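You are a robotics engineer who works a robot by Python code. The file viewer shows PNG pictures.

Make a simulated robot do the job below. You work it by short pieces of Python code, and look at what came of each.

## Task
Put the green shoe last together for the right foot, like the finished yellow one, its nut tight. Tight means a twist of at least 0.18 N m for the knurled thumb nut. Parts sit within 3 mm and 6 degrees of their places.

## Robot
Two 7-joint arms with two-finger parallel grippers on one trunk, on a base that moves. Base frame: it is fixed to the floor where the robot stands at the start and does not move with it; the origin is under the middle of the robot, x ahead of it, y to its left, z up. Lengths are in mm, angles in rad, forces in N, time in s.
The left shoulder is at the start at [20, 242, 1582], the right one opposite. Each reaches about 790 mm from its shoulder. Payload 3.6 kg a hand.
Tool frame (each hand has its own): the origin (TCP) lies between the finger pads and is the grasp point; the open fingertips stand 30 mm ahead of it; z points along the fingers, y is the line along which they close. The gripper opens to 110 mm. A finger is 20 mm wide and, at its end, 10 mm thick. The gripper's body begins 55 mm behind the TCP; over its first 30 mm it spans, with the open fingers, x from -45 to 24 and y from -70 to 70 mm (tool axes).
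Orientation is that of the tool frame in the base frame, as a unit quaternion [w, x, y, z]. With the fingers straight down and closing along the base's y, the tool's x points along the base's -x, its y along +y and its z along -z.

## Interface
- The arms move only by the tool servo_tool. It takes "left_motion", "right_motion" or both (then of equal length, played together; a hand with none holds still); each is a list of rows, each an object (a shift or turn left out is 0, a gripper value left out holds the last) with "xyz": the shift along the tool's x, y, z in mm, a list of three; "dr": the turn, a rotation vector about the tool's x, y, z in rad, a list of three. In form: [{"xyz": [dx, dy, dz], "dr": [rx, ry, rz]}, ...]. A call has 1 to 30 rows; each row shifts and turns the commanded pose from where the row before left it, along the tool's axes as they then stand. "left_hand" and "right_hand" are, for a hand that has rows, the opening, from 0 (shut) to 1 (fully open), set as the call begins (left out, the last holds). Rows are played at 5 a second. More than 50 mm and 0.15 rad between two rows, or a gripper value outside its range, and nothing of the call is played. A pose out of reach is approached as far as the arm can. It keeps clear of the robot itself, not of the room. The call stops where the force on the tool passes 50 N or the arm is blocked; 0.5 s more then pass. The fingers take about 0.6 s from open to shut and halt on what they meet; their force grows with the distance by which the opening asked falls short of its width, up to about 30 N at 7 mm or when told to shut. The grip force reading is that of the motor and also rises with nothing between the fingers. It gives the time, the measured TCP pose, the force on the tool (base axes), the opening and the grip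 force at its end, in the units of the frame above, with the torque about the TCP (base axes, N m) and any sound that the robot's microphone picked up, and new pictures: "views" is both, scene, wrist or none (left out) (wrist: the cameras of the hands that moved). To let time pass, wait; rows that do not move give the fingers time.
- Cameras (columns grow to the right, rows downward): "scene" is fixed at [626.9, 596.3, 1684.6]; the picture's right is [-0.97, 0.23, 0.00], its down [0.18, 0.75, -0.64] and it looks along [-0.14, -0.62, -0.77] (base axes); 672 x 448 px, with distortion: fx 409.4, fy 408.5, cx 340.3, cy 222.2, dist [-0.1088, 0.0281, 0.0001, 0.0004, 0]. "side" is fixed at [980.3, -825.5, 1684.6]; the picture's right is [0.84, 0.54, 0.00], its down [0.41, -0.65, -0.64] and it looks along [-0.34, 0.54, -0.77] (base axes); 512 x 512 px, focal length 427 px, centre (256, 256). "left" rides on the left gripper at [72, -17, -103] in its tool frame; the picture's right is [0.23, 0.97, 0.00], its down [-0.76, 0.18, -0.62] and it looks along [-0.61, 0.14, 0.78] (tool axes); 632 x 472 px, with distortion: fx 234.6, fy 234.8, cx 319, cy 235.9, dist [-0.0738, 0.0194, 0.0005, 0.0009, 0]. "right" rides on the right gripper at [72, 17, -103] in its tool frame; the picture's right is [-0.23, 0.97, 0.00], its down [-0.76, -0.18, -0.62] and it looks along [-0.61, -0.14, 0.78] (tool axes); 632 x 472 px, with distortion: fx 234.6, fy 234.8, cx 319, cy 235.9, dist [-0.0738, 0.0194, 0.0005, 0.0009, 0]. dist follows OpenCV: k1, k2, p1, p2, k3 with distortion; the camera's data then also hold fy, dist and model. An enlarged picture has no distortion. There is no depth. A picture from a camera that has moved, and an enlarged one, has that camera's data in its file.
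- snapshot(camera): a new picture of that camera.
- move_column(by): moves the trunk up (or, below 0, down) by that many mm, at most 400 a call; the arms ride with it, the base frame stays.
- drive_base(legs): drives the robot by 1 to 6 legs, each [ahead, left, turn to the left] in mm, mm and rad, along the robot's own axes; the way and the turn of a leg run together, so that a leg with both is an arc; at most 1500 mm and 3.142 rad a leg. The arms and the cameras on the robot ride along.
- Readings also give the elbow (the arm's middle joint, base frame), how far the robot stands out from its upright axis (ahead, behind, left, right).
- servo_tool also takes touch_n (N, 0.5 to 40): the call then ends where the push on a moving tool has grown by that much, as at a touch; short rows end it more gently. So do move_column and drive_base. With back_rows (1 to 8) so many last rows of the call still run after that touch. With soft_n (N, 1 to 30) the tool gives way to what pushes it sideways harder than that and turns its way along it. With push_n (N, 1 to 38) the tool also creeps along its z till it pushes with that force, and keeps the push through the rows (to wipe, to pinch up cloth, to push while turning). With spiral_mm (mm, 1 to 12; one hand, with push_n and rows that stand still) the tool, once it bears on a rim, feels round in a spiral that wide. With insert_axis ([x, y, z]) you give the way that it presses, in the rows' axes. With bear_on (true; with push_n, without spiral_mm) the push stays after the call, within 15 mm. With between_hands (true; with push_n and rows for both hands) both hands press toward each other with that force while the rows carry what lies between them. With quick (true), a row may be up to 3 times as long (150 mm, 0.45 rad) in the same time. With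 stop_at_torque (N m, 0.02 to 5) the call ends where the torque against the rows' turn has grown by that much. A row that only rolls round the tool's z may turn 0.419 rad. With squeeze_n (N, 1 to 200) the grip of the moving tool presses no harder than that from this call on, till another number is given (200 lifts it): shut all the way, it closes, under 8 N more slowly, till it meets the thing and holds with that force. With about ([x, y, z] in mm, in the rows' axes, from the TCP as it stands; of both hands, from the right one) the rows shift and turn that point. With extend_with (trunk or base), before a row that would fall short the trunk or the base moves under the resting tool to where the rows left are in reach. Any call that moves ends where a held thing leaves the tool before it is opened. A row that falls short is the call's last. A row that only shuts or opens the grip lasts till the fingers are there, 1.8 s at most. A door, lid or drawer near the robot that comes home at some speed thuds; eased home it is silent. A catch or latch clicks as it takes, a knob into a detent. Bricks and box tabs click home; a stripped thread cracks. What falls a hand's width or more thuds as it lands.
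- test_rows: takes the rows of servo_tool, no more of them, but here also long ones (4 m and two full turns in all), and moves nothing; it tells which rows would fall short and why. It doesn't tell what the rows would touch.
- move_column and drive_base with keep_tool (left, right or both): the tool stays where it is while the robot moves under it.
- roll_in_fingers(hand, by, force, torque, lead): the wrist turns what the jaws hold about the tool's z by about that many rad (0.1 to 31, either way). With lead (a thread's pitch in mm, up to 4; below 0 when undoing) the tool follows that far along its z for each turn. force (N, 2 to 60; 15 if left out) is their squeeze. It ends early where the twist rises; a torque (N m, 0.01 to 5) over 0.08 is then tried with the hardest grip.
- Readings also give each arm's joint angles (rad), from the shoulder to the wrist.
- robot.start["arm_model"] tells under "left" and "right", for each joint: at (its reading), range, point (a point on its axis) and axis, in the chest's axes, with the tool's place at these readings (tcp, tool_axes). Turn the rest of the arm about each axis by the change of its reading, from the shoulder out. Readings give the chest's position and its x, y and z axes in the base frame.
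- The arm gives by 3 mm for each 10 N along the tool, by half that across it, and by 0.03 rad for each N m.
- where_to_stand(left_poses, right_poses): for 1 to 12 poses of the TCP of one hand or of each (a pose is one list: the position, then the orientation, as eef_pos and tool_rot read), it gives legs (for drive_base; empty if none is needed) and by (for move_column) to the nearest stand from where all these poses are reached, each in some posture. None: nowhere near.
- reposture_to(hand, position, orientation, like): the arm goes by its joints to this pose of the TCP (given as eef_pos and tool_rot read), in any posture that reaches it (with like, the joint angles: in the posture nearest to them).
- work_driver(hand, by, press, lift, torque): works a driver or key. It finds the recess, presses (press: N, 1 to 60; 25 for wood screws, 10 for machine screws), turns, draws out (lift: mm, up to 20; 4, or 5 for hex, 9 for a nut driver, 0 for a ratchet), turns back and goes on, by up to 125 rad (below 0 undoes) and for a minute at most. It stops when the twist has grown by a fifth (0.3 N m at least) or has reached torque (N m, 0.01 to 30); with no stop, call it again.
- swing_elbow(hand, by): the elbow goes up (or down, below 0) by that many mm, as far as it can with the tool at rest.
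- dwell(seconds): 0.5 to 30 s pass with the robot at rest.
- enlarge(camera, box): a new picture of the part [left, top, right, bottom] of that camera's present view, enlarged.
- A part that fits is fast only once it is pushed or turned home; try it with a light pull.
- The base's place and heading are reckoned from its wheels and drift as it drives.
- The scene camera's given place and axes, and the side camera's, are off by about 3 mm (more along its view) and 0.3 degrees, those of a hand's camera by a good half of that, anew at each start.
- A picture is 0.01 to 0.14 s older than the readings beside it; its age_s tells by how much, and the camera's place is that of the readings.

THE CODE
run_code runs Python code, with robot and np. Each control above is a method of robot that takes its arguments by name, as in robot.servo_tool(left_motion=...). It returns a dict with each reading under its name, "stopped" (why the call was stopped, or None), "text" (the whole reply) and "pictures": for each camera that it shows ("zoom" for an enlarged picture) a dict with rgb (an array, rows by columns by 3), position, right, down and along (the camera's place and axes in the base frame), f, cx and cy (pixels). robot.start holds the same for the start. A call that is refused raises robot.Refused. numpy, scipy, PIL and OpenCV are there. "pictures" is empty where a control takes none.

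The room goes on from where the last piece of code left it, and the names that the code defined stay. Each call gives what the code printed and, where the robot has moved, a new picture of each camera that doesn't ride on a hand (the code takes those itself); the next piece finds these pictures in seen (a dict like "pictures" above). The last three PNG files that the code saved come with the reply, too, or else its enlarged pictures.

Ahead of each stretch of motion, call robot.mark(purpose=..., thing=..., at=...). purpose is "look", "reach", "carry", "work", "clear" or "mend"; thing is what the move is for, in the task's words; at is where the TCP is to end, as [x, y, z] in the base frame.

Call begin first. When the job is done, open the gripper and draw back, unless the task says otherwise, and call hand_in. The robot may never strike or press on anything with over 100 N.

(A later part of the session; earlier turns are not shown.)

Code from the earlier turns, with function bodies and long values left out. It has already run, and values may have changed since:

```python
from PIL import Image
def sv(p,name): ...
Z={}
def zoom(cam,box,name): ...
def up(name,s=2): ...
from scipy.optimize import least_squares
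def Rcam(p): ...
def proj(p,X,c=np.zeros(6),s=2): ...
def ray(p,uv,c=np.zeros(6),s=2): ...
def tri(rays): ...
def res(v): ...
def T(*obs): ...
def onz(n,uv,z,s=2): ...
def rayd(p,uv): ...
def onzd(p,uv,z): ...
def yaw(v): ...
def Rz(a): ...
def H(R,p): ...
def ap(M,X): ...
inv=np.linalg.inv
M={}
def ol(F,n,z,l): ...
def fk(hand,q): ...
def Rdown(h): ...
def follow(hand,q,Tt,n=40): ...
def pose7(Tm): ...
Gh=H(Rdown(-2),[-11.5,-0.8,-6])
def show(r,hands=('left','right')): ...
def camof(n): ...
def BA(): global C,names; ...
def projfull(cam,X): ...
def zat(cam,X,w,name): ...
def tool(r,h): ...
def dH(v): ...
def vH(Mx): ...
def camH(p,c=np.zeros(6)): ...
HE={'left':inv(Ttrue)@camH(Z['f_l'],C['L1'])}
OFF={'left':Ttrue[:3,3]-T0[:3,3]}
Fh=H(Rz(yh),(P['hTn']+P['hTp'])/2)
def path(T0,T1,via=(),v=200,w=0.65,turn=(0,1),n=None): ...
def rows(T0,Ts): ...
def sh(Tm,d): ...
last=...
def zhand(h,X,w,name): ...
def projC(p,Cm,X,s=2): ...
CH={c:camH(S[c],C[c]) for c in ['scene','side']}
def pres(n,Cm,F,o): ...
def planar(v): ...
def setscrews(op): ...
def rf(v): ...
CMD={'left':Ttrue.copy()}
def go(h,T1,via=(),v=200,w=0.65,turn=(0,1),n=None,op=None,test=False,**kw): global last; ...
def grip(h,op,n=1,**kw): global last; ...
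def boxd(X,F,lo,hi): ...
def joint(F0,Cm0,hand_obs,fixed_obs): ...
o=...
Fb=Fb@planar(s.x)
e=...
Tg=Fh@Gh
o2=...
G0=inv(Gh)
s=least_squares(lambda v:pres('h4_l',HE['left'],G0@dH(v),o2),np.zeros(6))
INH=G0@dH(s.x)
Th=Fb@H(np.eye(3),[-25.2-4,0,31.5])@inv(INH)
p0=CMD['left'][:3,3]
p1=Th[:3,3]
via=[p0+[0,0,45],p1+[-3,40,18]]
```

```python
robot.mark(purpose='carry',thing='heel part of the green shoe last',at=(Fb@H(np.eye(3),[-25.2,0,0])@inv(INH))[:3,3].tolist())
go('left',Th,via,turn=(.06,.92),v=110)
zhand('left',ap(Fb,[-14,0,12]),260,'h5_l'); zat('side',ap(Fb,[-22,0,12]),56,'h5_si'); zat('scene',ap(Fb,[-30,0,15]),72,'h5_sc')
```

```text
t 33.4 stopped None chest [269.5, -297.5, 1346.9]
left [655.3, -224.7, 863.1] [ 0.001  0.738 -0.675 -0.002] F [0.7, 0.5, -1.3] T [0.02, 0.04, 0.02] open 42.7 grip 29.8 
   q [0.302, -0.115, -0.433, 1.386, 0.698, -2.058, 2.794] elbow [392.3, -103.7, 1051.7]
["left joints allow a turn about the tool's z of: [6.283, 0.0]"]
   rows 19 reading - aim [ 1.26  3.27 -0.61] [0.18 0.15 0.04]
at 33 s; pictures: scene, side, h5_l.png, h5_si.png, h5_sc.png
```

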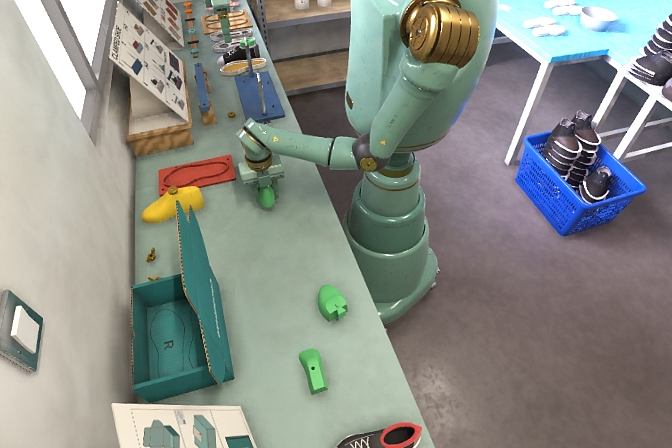

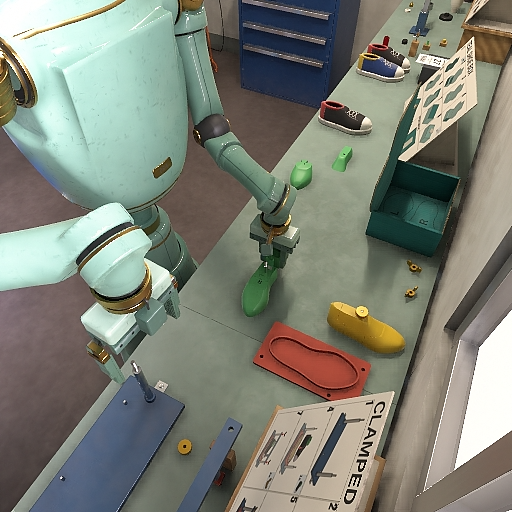

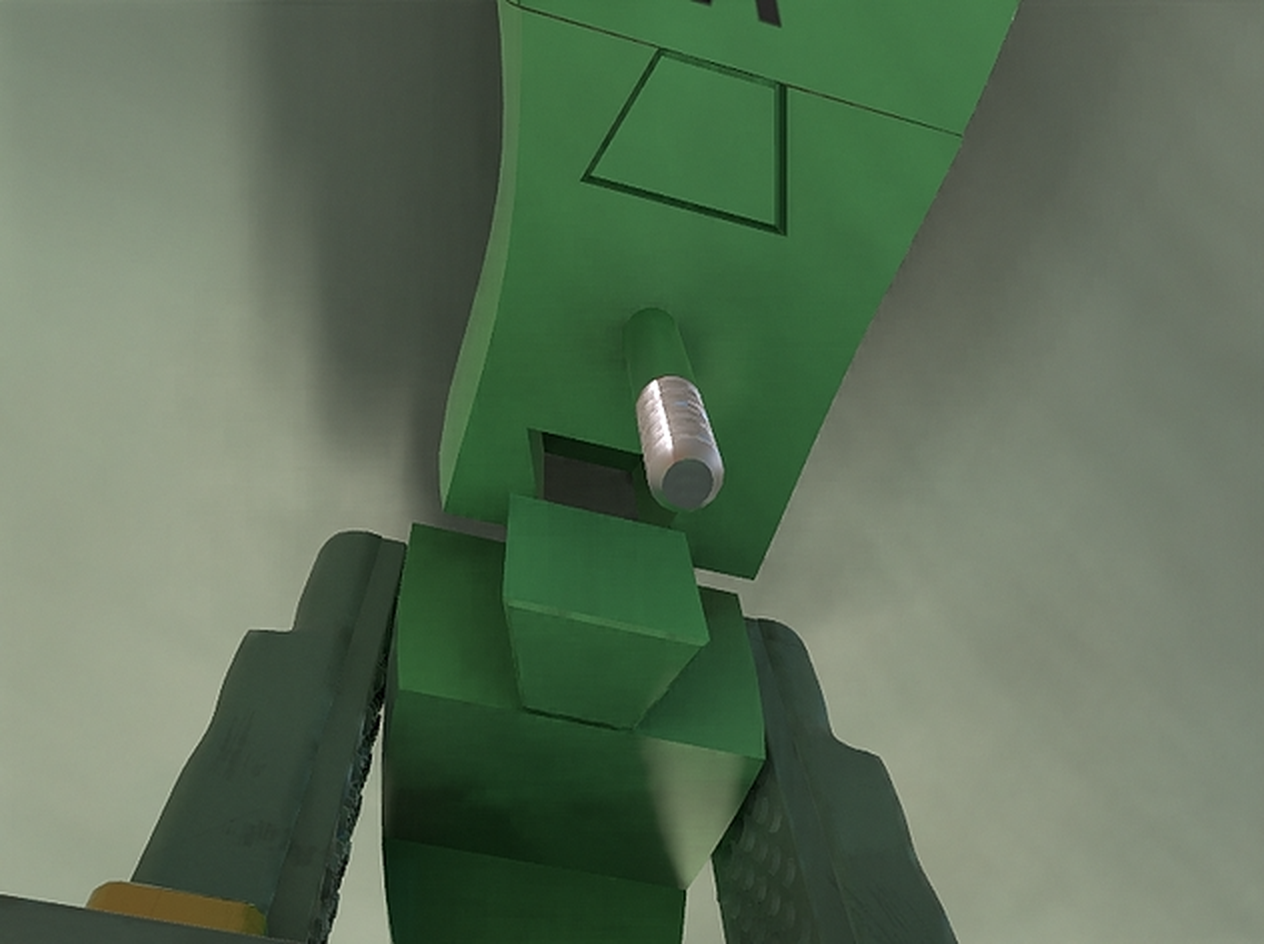

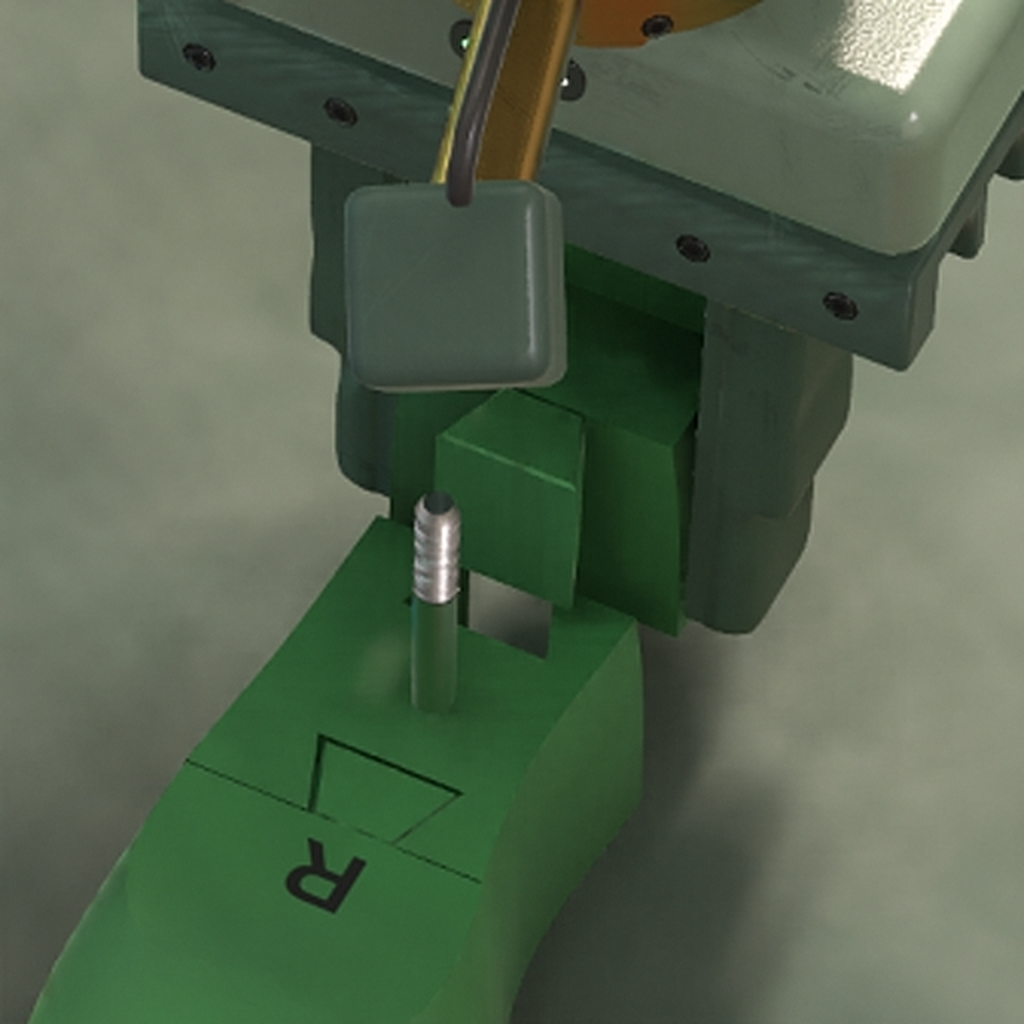

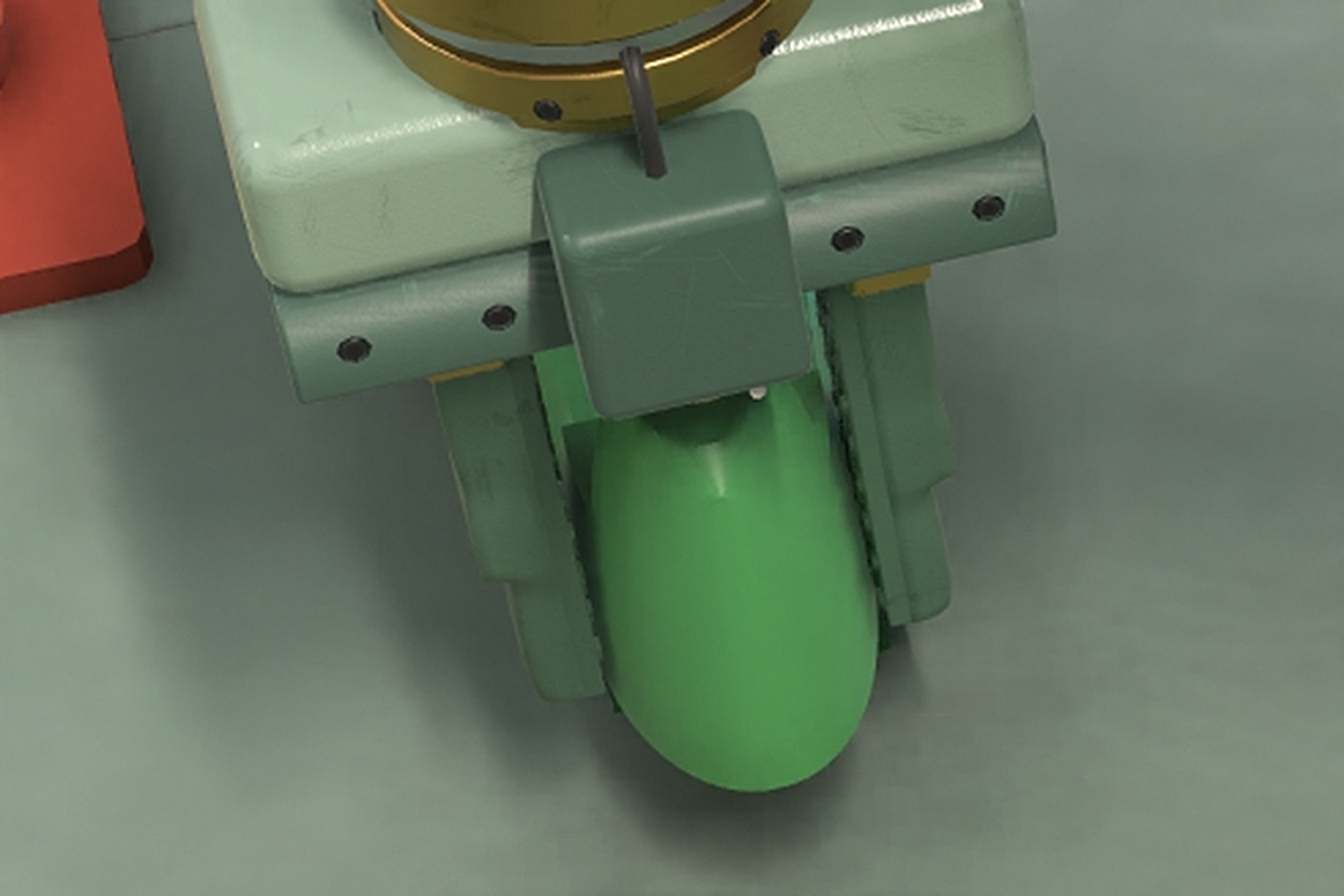

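```python
print('block check',pres('h5_si',CH['side'],Fb,dict(Tpa=(377,516),Ipa=(402,602),Ipb=(545,659),Tpb=(636,620),Tnb=(482,882),Inb=(462,793),Ina=(318,734),Tna=(186,759),stud=(437,503))))
ob=dict(Tnb=(521,7),Mnb=(659,46),Inb=(580,181),Ina=(787,236),Mna=(788,85),Tna=(962,136),Tpa=(755,579),Tpb=(444,511),Ipb=(527,428),stud=(687.5,483))
ot=dict(hBn=(414,522),hBp=(738,595),hDnb=(511,493),hDpb=(685,533),hDn=(503,597),hDp=(710,641),hTn=(398,689),hTp=(765,759),hSn=(385,837),hSp=(686,890))
os_=dict(hDp=(437,437),hDn=(575,492),hDnb=(571,609),hTn=(674,448),hBn=(677,637))
F,Cm=joint(Th@INH,Th@HE['left'],[('h5_l',Fb,ob),('h5_l',None,ot)],[('h5_si','side',os_)])
print('heel in block',vH(inv(Fb)@F)); Ttrue=Cm@inv(HE['left']); print('tool vs aim',vH(inv(Th)@Ttrue),'off',Ttrue[:3,3]-tool(last,'left')[:3,3],'inhand change',vH(inv(INH)@inv(Ttrue)@F))
```

```text
block check [ 0.98 -0.76  0.85  0.09  1.41  0.96  0.72 -1.29  0.56 -0.42  1.97 -0.17  0.96 -0.63  0.16  0.05  1.77 -0.53]
res [-0.5  0.5 -1.8  1.2  0.9 -1.9 -0.3 -1.5  0.1  0.2  2.4  0.4 -0.1  0.7 -1.2  0.3  0.8 -0.3  0.1  0.2 -0.2  0.9 -0.2 -1.2  0.3  0.3 -0.1 -0.2  0.4
 -0.1 -0.8 -0.4  1.3 -0.7 -0.2  1.3 -2.4 -0.5  1.7 -0.2  0.3 -1.2  1.8 -0.6 -0.1  0.5 -1.5  0.5  0.1 -0.4]
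sd [0.13 0.09 0.22] [0.15 0.16 0.16]
heel in block [-31.37   1.    30.21   0.12  -0.25  -0.27]
tool vs aim [-2.   -1.15  1.04  0.23  0.17  0.38] off [-2.31 -2.17  3.08] inhand change [-0.14 -0.04 -0.28 -0.11 -0.08  0.11]
at 33 s; pictures: none, as the robot has not moved
```

```python
Ftar=Fb@H(np.eye(3),[-25.9,0.1,28.0])
go('left',Ftar@inv(F)@CMD['left'],n=3)
zhand('left',ap(Fb,[-9,0,12]),240,'h6_l'); zat('side',ap(Fb,[-18,0,12]),42,'h6_si')
```

```text
t 34.4 stopped None chest [271.1, -295.8, 1345.1]
left [654.1, -231.3, 861.5] [ 0.002  0.741 -0.671 -0.006] F [0.1, 0.2, -0.3] T [-0.01, -0.01, 0.0] open 42.7 grip 29.6 
   q [0.316, -0.112, -0.466, 1.37, 0.724, -2.063, 2.84] elbow [395.1, -101.7, 1054.6]
["left joints allow a turn about the tool's z of: [6.283, 0.0]"]
   rows 3 reading - aim [ 0.52  2.18 -0.04] [-0.1   0.14 -0.27]
at 34 s; pictures: scene, side, h6_l.png, h6_si.png
```

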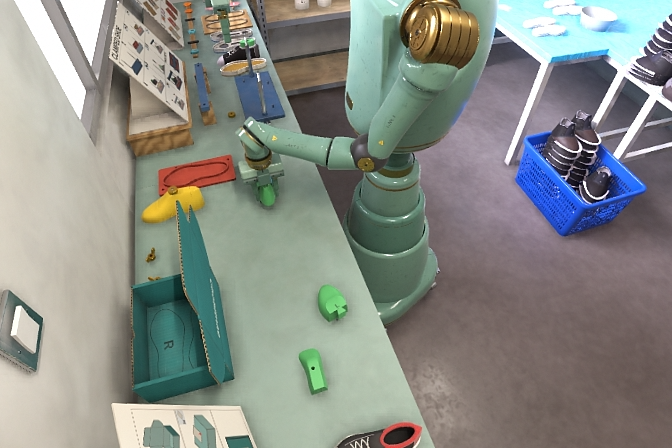

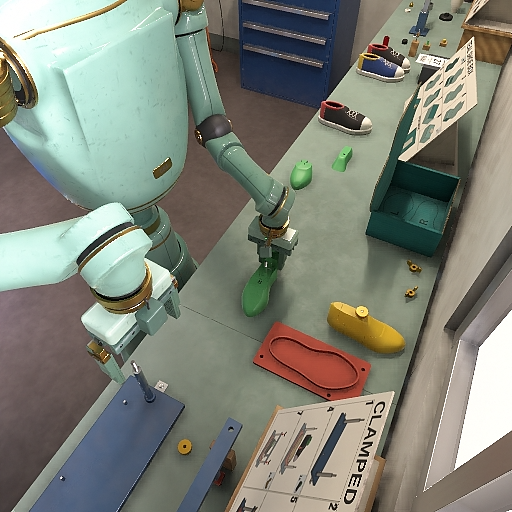

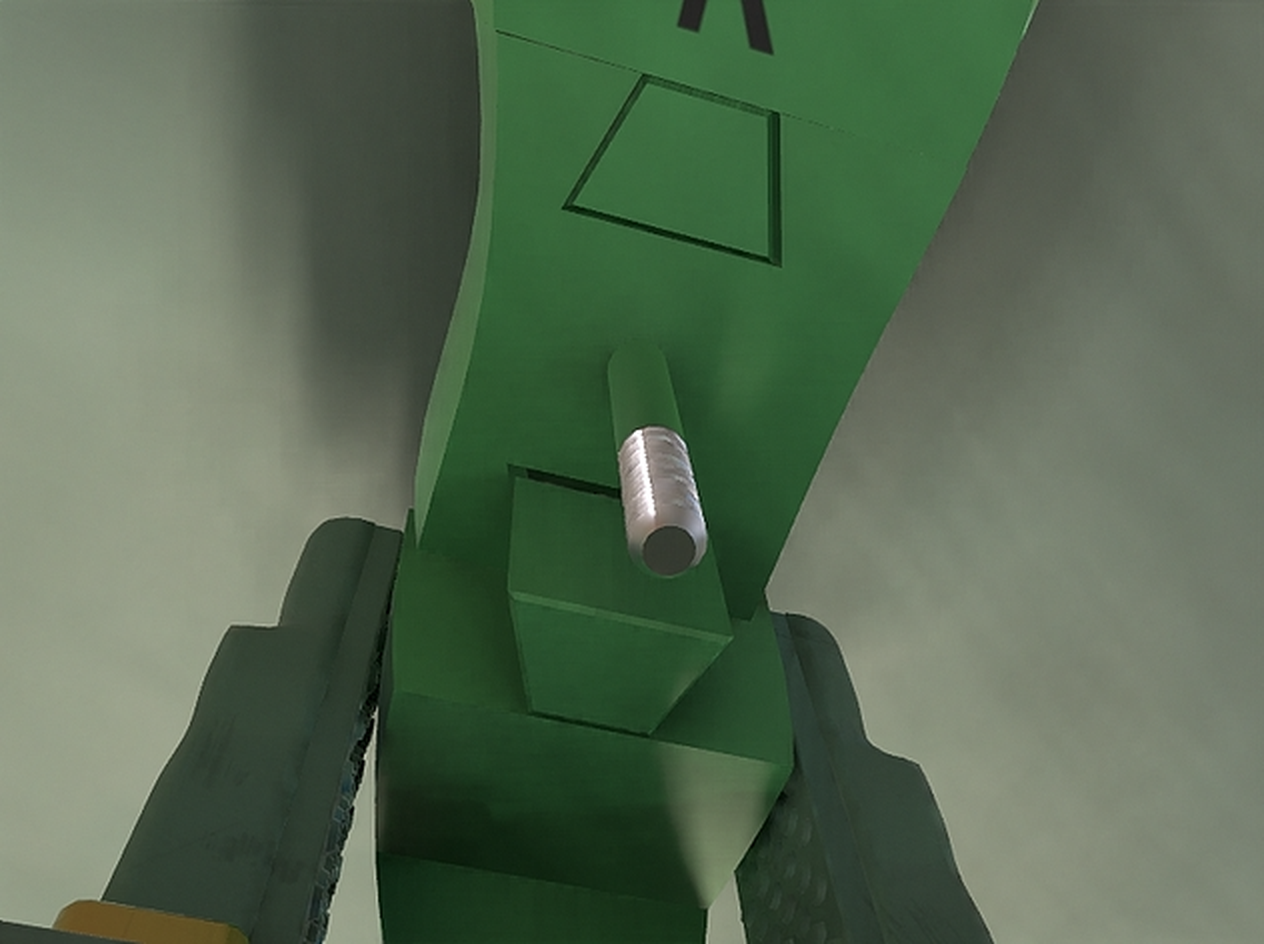

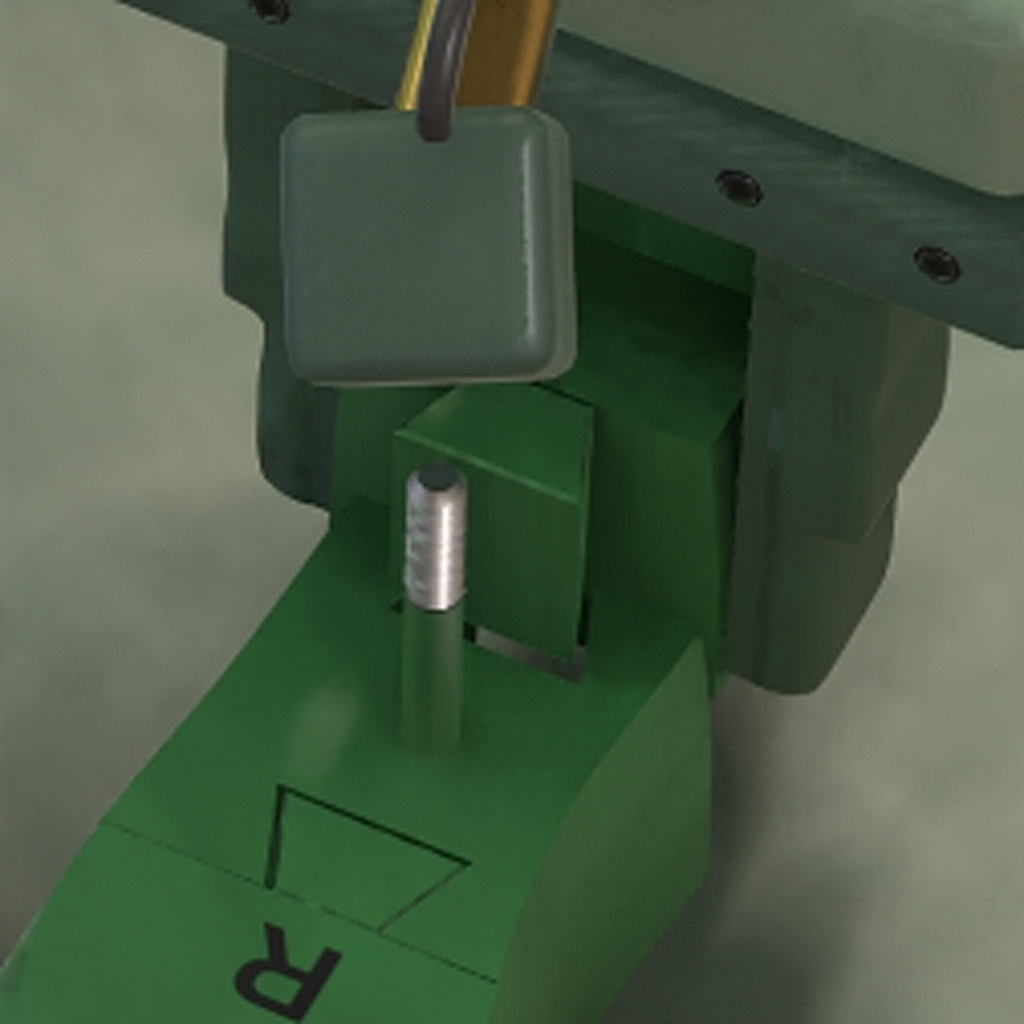

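```python
o=dict(Ipa=(391,608),Ipb=(581,683),Tpb=(701,633),Tnb=(496,982),Inb=(472,863),Ina=(279,785),Tna=(102,820),stud=(437,477))
s=least_squares(lambda v:pres('h6_si',CH['side'],Fb@planar(v),o),[0,0,0]); print('block',s.x,s.fun.round(1)); Fb=Fb@planar(s.x)
ob=dict(Tnb=(496,31),Mnb=(645,72),Inb=(561,209),Ina=(781,267),Mna=(780,113),Tpa=(752,619),Tpb=(420,549),Ipb=(507,463),stud=(668.5,550))
ot=dict(hBn=(410,509),hDnb=(515,476),hDn=(507,589),hDp=(734,637),hTn=(393,690),hTp=(794,767),hSn=(378,852),hSp=(706,910))
os_=dict(hDp=(394,432),hDn=(580,504),hDnb=(573,660),hTn=(711,446),hBn=(714,697))
F,Cm=joint(Ftar,CMD['left']@HE['left'],[('h6_l',Fb,ob),('h6_l',None,ot)],[('h6_si','side',os_)])
print('heel in block',vH(inv(Fb)@F),ap(inv(Fb)@F,[M['hDnb'],M['hDpb'],M['hBn'],M['hBp']])); Ttrue=Cm@inv(HE['left']); print('tool vs aim',vH(inv(CMD['left'])@Ttrue))
```

```text
block [0.18 0.   0.11] [-1.3  1.2  0.3  3.1  0.6 -2.1  0.9 -0.3 -0.2  0.4 -0.7 -0.6 -0.7 -1.   0.9 -0.7]
res [ 0.5  1.  -3.4  1.3  1.2 -1.3 -0.2 -1.7  0.4 -0.2 -0.7  0.9 -1.6 -0.3  1.2 -0.3 -0.3 -0.3 -0.5 -0.6  1.  -0.1  0.3  0.7 -1.   0.1  0.6  0.1  0.2
  0.8 -1.9  0.   4.1 -0.5  0.2 -0.9  1.5  1.1  0.1  1.4 -2.1  0.7  0.5 -1.1]
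sd [0.13 0.08 0.22] [0.15 0.17 0.18]
heel in block [-24.58  -0.34  30.01  -0.21  -0.18   0.19] [[-12.31  10.05   4.01]
 [-12.24 -10.83   4.08]
 [-24.57  20.75  -9.56]
 [-24.42 -23.72  -9.56]]
tool vs aim [-0.73 -0.51 -0.54 -0.03  0.25  0.23]
at 34 s; pictures: none, as the robot has not moved
```

```python
go('left',sh(CMD['left'],Fb[:3,:3]@[-0.25,0.3,-2.9]),n=2)
zhand('left',ap(Fb,[-9,0,12]),240,'h7_l'); zat('side',ap(Fb,[-18,0,12]),42,'h7_si')
def bright(n,g=0.6):
    im=Image.fromarray((255*(Z[n]['rgb']/255.)**g).astype('uint8')); im.resize((im.width*2,im.height*2),Image.LANCZOS).save(n+'.png')
bright('h7_l',.7); bright('h7_si',.6)
```

```text
t 35.0 stopped None chest [270.7, -295.9, 1345.1]
left [654.9, -233.4, 860.3] [ 0.002  0.741 -0.671 -0.006] F [-0.5, 0.1, -0.6] T [-0.01, 0.0, -0.01] open 42.7 grip 30.1 
   q [0.325, -0.112, -0.468, 1.353, 0.721, -2.051, 2.834] elbow [397.8, -101.6, 1054.0]
["left joints allow a turn about the tool's z of: [6.283, 0.0]"]
   rows 2 reading - aim [ 1.05 -0.19  1.66] [-0.1   0.14 -0.27]
at 35 s; pictures: scene, side, h7_l.png, h7_si.png
```

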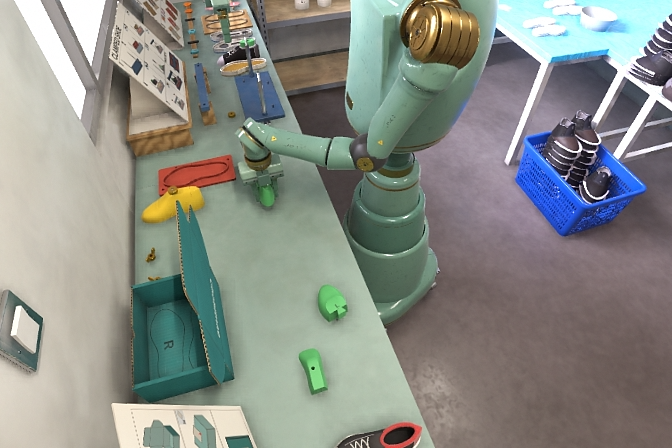

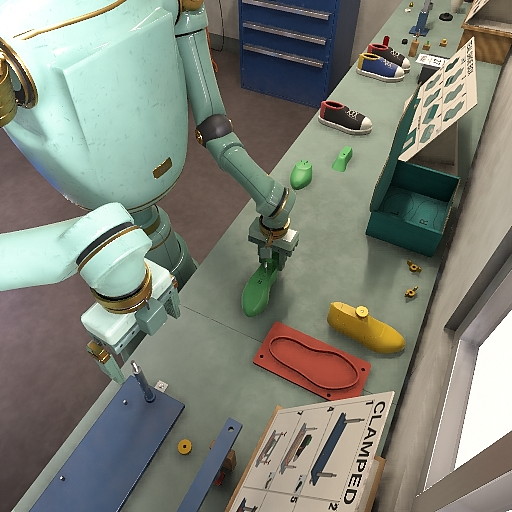

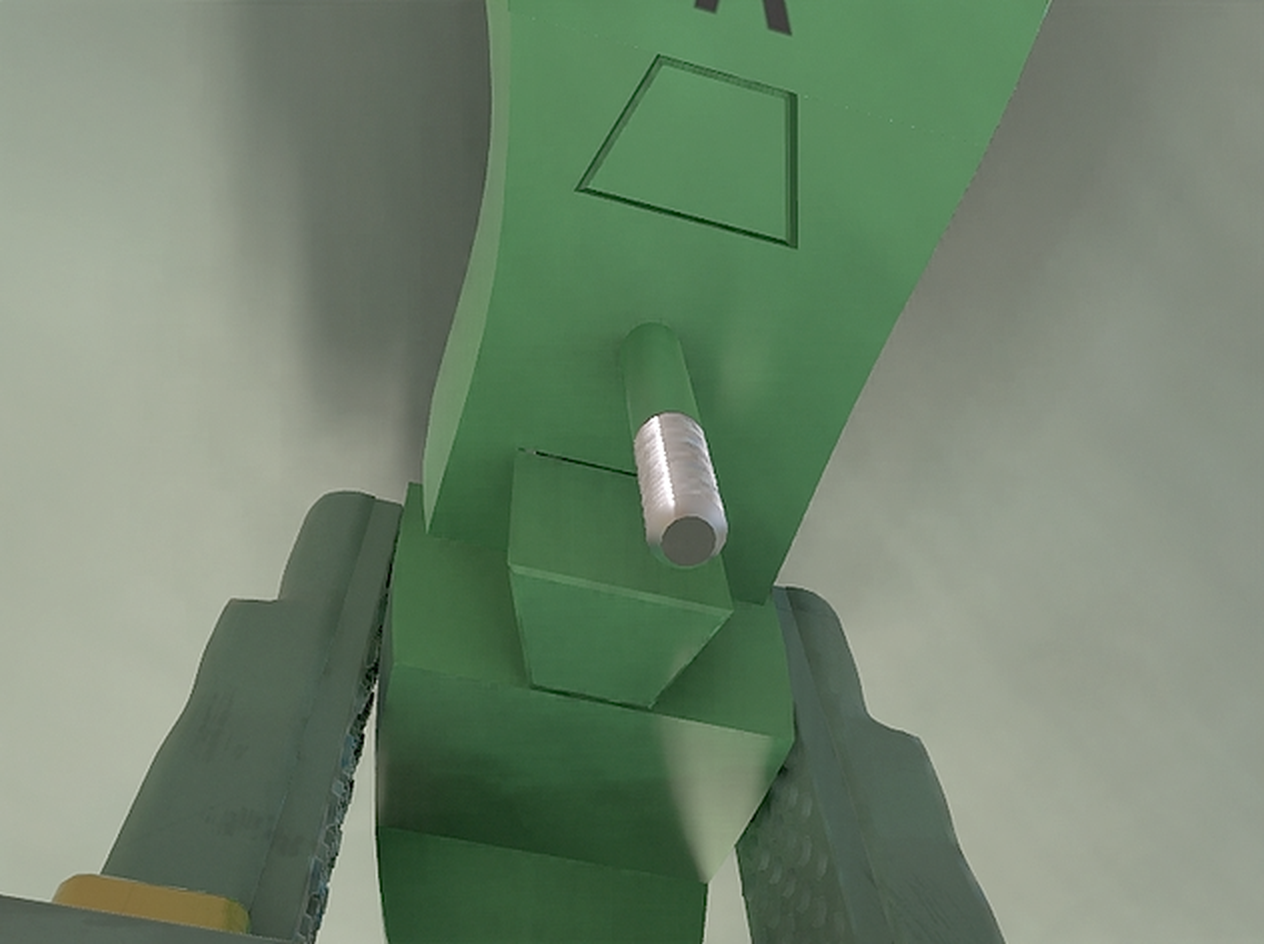

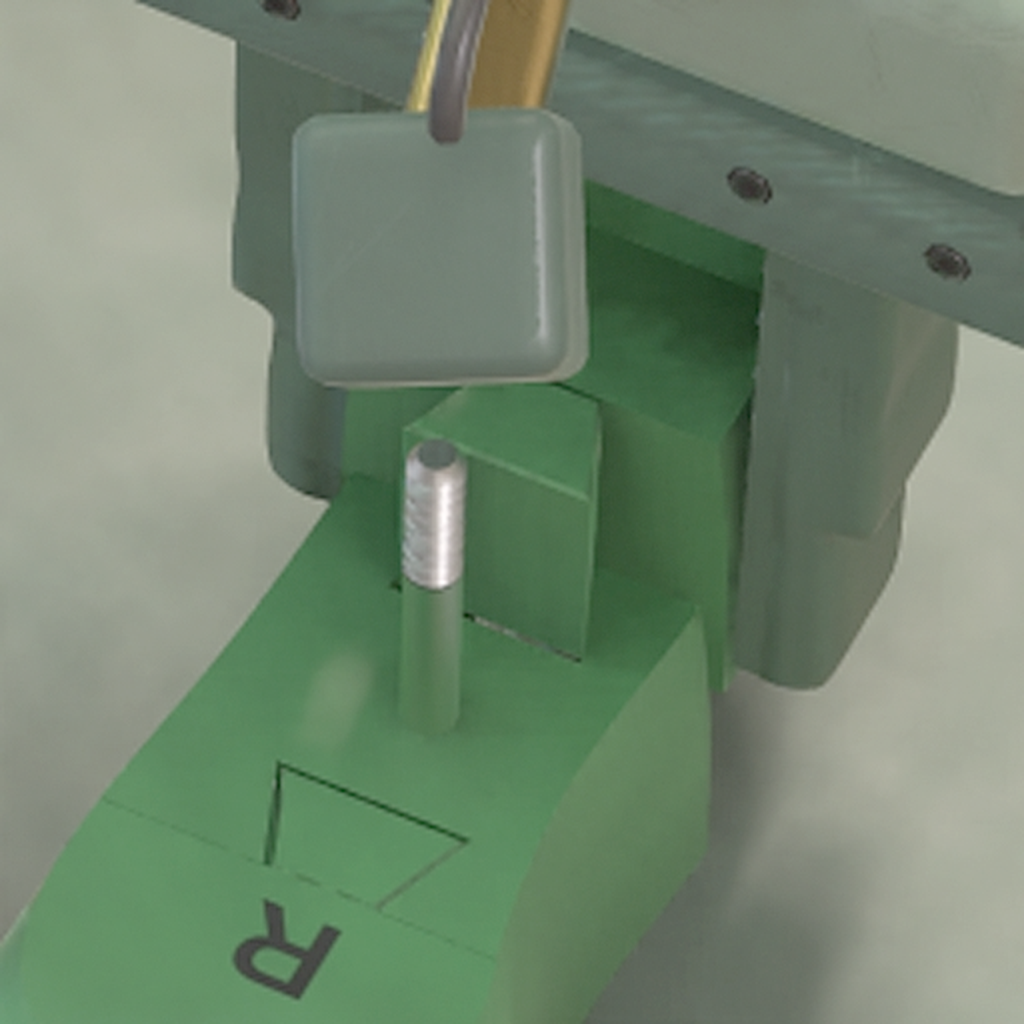

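```python
o=dict(Ipa=(389,586),Ipb=(579,662),Tpb=(698,609),Tnb=(495,959),Inb=(470,840),Ina=(277,763),Tna=(101,798),stud=(436,455))
s=least_squares(lambda v:pres('h7_si',CH['side'],Fb@planar(v),o),[0,0,0]); print('block',s.x,s.fun.round(1)); Fb=Fb@planar(s.x)
ob=dict(Mnb=(659,54),Inb=(575,191),Ina=(797,249),Mna=(797,95),Tpa=(767,604),Tpb=(431,534),Ipb=(519,448),stud=(688,540.5))
ot=dict(hBn=(410,482),hDnb=(515,450),hDn=(508,563),hDp=(735,611),hTn=(393,663),hTp=(794,740),hSn=(379,826),hSp=(707,883))
os_=dict(hDp=(404,430),hDn=(590,501),hDnb=(583,657),hTn=(721,443),hBn=(724,694))
F,Cm=joint(Ftar,CMD['left']@HE['left'],[('h7_l',Fb,ob),('h7_l',None,ot)],[('h7_si','side',os_)])
print('heel in block',vH(inv(Fb)@F),ap(inv(Fb)@F,[M['hDnb'],M['hDpb'],M['hBn'],M['hBp']])); Ttrue=Cm@inv(HE['left']); print('tool vs aim',vH(inv(CMD['left'])@Ttrue))
```

```text
block [ 0.31 -0.05  0.16] [-1.5  0.8  0.4  1.3  1.5 -1.1  0.9  0.3  0.4  1.  -0.4 -0.6 -1.3 -0.7  0.  -1. ]
res [-2.   1.2  1.   0.   0.3 -0.9  0.5 -0.7 -0.9  1.  -1.3  0.6  1.7 -0.1  0.  -0.1 -0.6 -0.2  1.  -0.5 -0.1  0.4 -2.  -0.4  1.4  0.6  0.   0.9 -2.4
 -0.8  3.  -0.7  0.1 -2.3  1.   0.7  0.   0.9 -2.5  0.4  0.5 -1.5]
sd [0.14 0.09 0.24] [0.15 0.17 0.19]
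heel in block [-24.65   1.07  27.61  -0.05  -0.25  -0.09] [[-12.3   11.47   1.65]
 [-12.34  -9.41   1.67]
 [-24.49  22.27 -11.89]
 [-24.56 -22.2  -12.03]]
tool vs aim [-0.02 -1.6  -1.46  0.02  0.29  0.31]
at 35 s; pictures: none, as the robot has not moved
```

```python
go('left',sh(CMD['left'],Fb[:3,:3]@[-0.2,-0.8,-1.0]),n=1)
zhand('left',ap(Fb,[-9,0,12]),240,'h8_l'); zat('side',ap(Fb,[-18,0,12]),42,'h8_si')
bright('h8_l',.7); bright('h8_si',.6)
```

```text
t 35.5 stopped None chest [270.7, -296.0, 1345.1]
left [654.1, -232.5, 860.0] [ 0.002  0.741 -0.671 -0.006] F [-0.1, 0.1, -1.0] T [0.02, 0.03, 0.02] open 42.7 grip 30.0 
   q [0.321, -0.11, -0.469, 1.354, 0.719, -2.047, 2.833] elbow [399.2, -99.4, 1056.0]
["left joints allow a turn about the tool's z of: [6.283, 0.0]"]
   rows 1 reading - aim [1.06 0.58 2.36] [-0.1   0.14 -0.27]
at 36 s; pictures: scene, side, h8_l.png, h8_si.png
```

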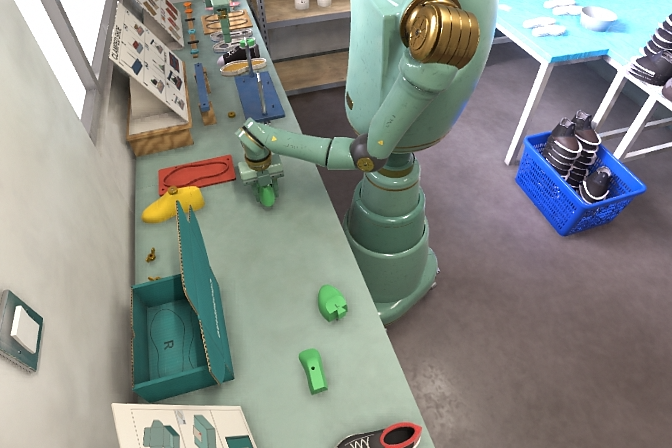

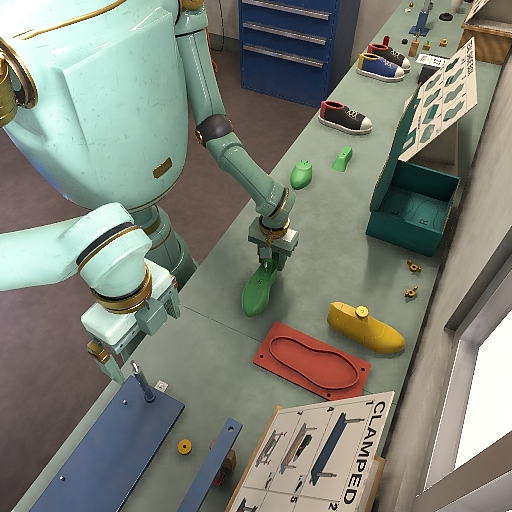

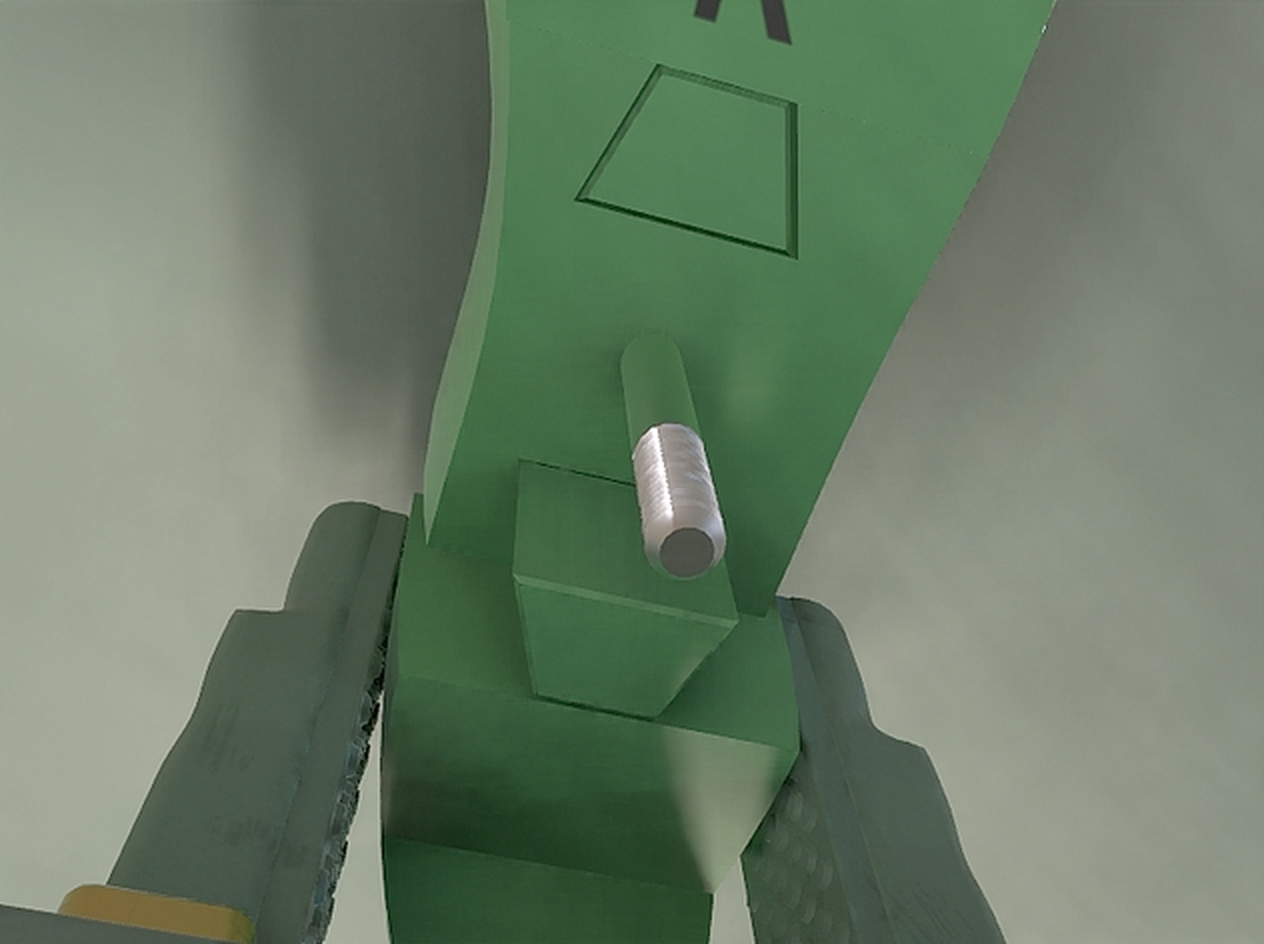

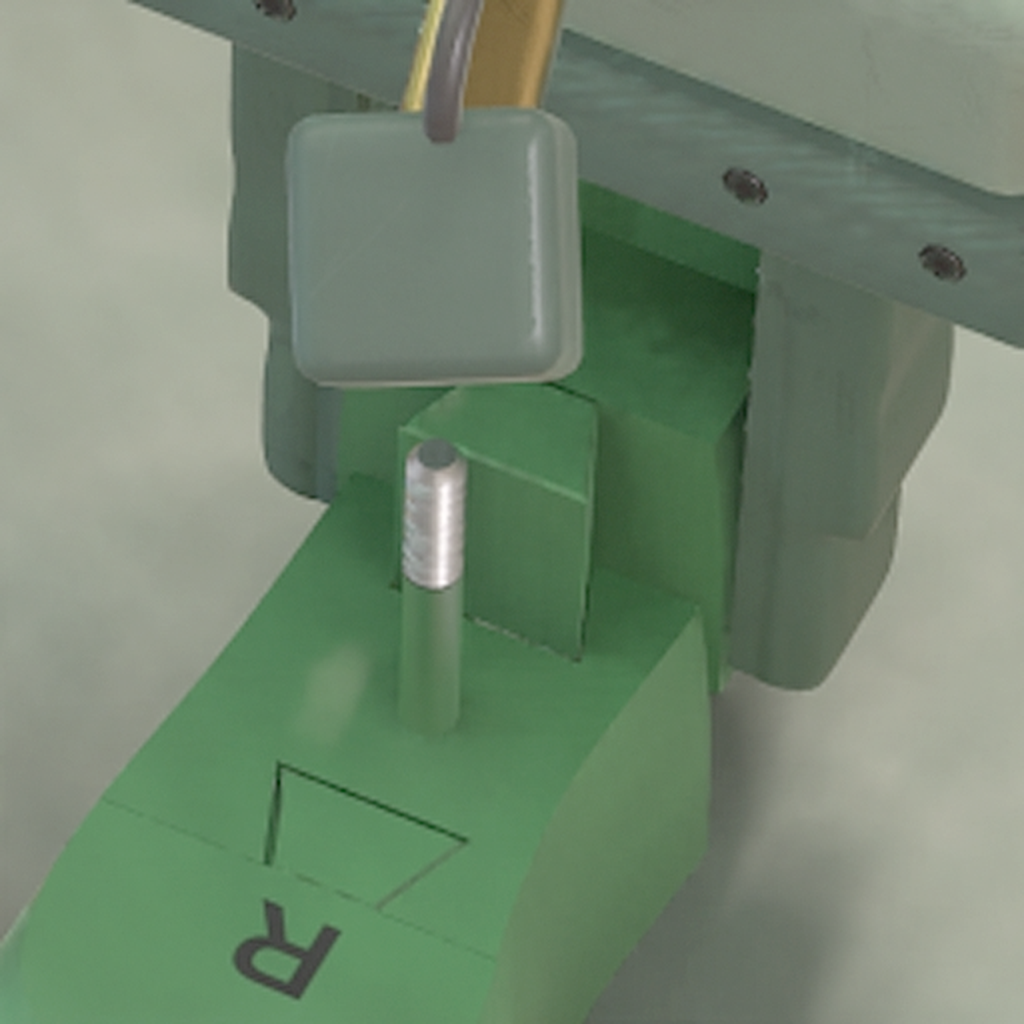

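```python
def play(h,Ts,op=None,**kw):
    global last
    rw=rows(CMD[h],Ts)
    if op is not None: kw[h+'_hand']=op/110
    r=robot.servo_tool(**{h+'_motion':rw},**kw); last=r; show(r,[h])
    Tm=sh(tool(r,h),OFF[h]); print('   reading - aim',Tm[:3,3]-Ts[-1][:3,3]); CMD[h]=Tm if r['stopped'] else Ts[-1].copy(); return r
T0=CMD['left']; Ts=[sh(T0,Fb[:3,:3]@[0,-0.35,-z]) for z in [0.5,1.5,3,5.5,9,13,17,21,24.5,27,28.2]]
robot.mark(purpose='work',thing='heel part of the green shoe last',at=Ts[-1][:3,3].tolist())
play('left',Ts,touch_n=6)
zhand('left',ap(Fb,[-12,0,3]),280,'h9_l'); zat('side',ap(Fb,[-10,0,0]),48,'h9_si')
bright('h9_l',.7); bright('h9_si',.6)
```

```text
t 38.0 stopped None chest [270.9, -296.8, 1345.5]
left [654.8, -232.3, 832.6] [ 0.002  0.742 -0.671 -0.005] F [0.2, -0.3, 3.3] T [0.02, -0.1, 0.03] open 42.7 grip 30.3 
   q [0.337, -0.093, -0.503, 1.253, 0.675, -1.902, 2.782] elbow [403.7, -94.1, 1056.5]
["left joints allow a turn about the tool's z of: [6.109, -0.175]"]
   reading - aim [2.11 0.82 3.16]
at 38 s; pictures: scene, side, h9_l.png, h9_si.png
```

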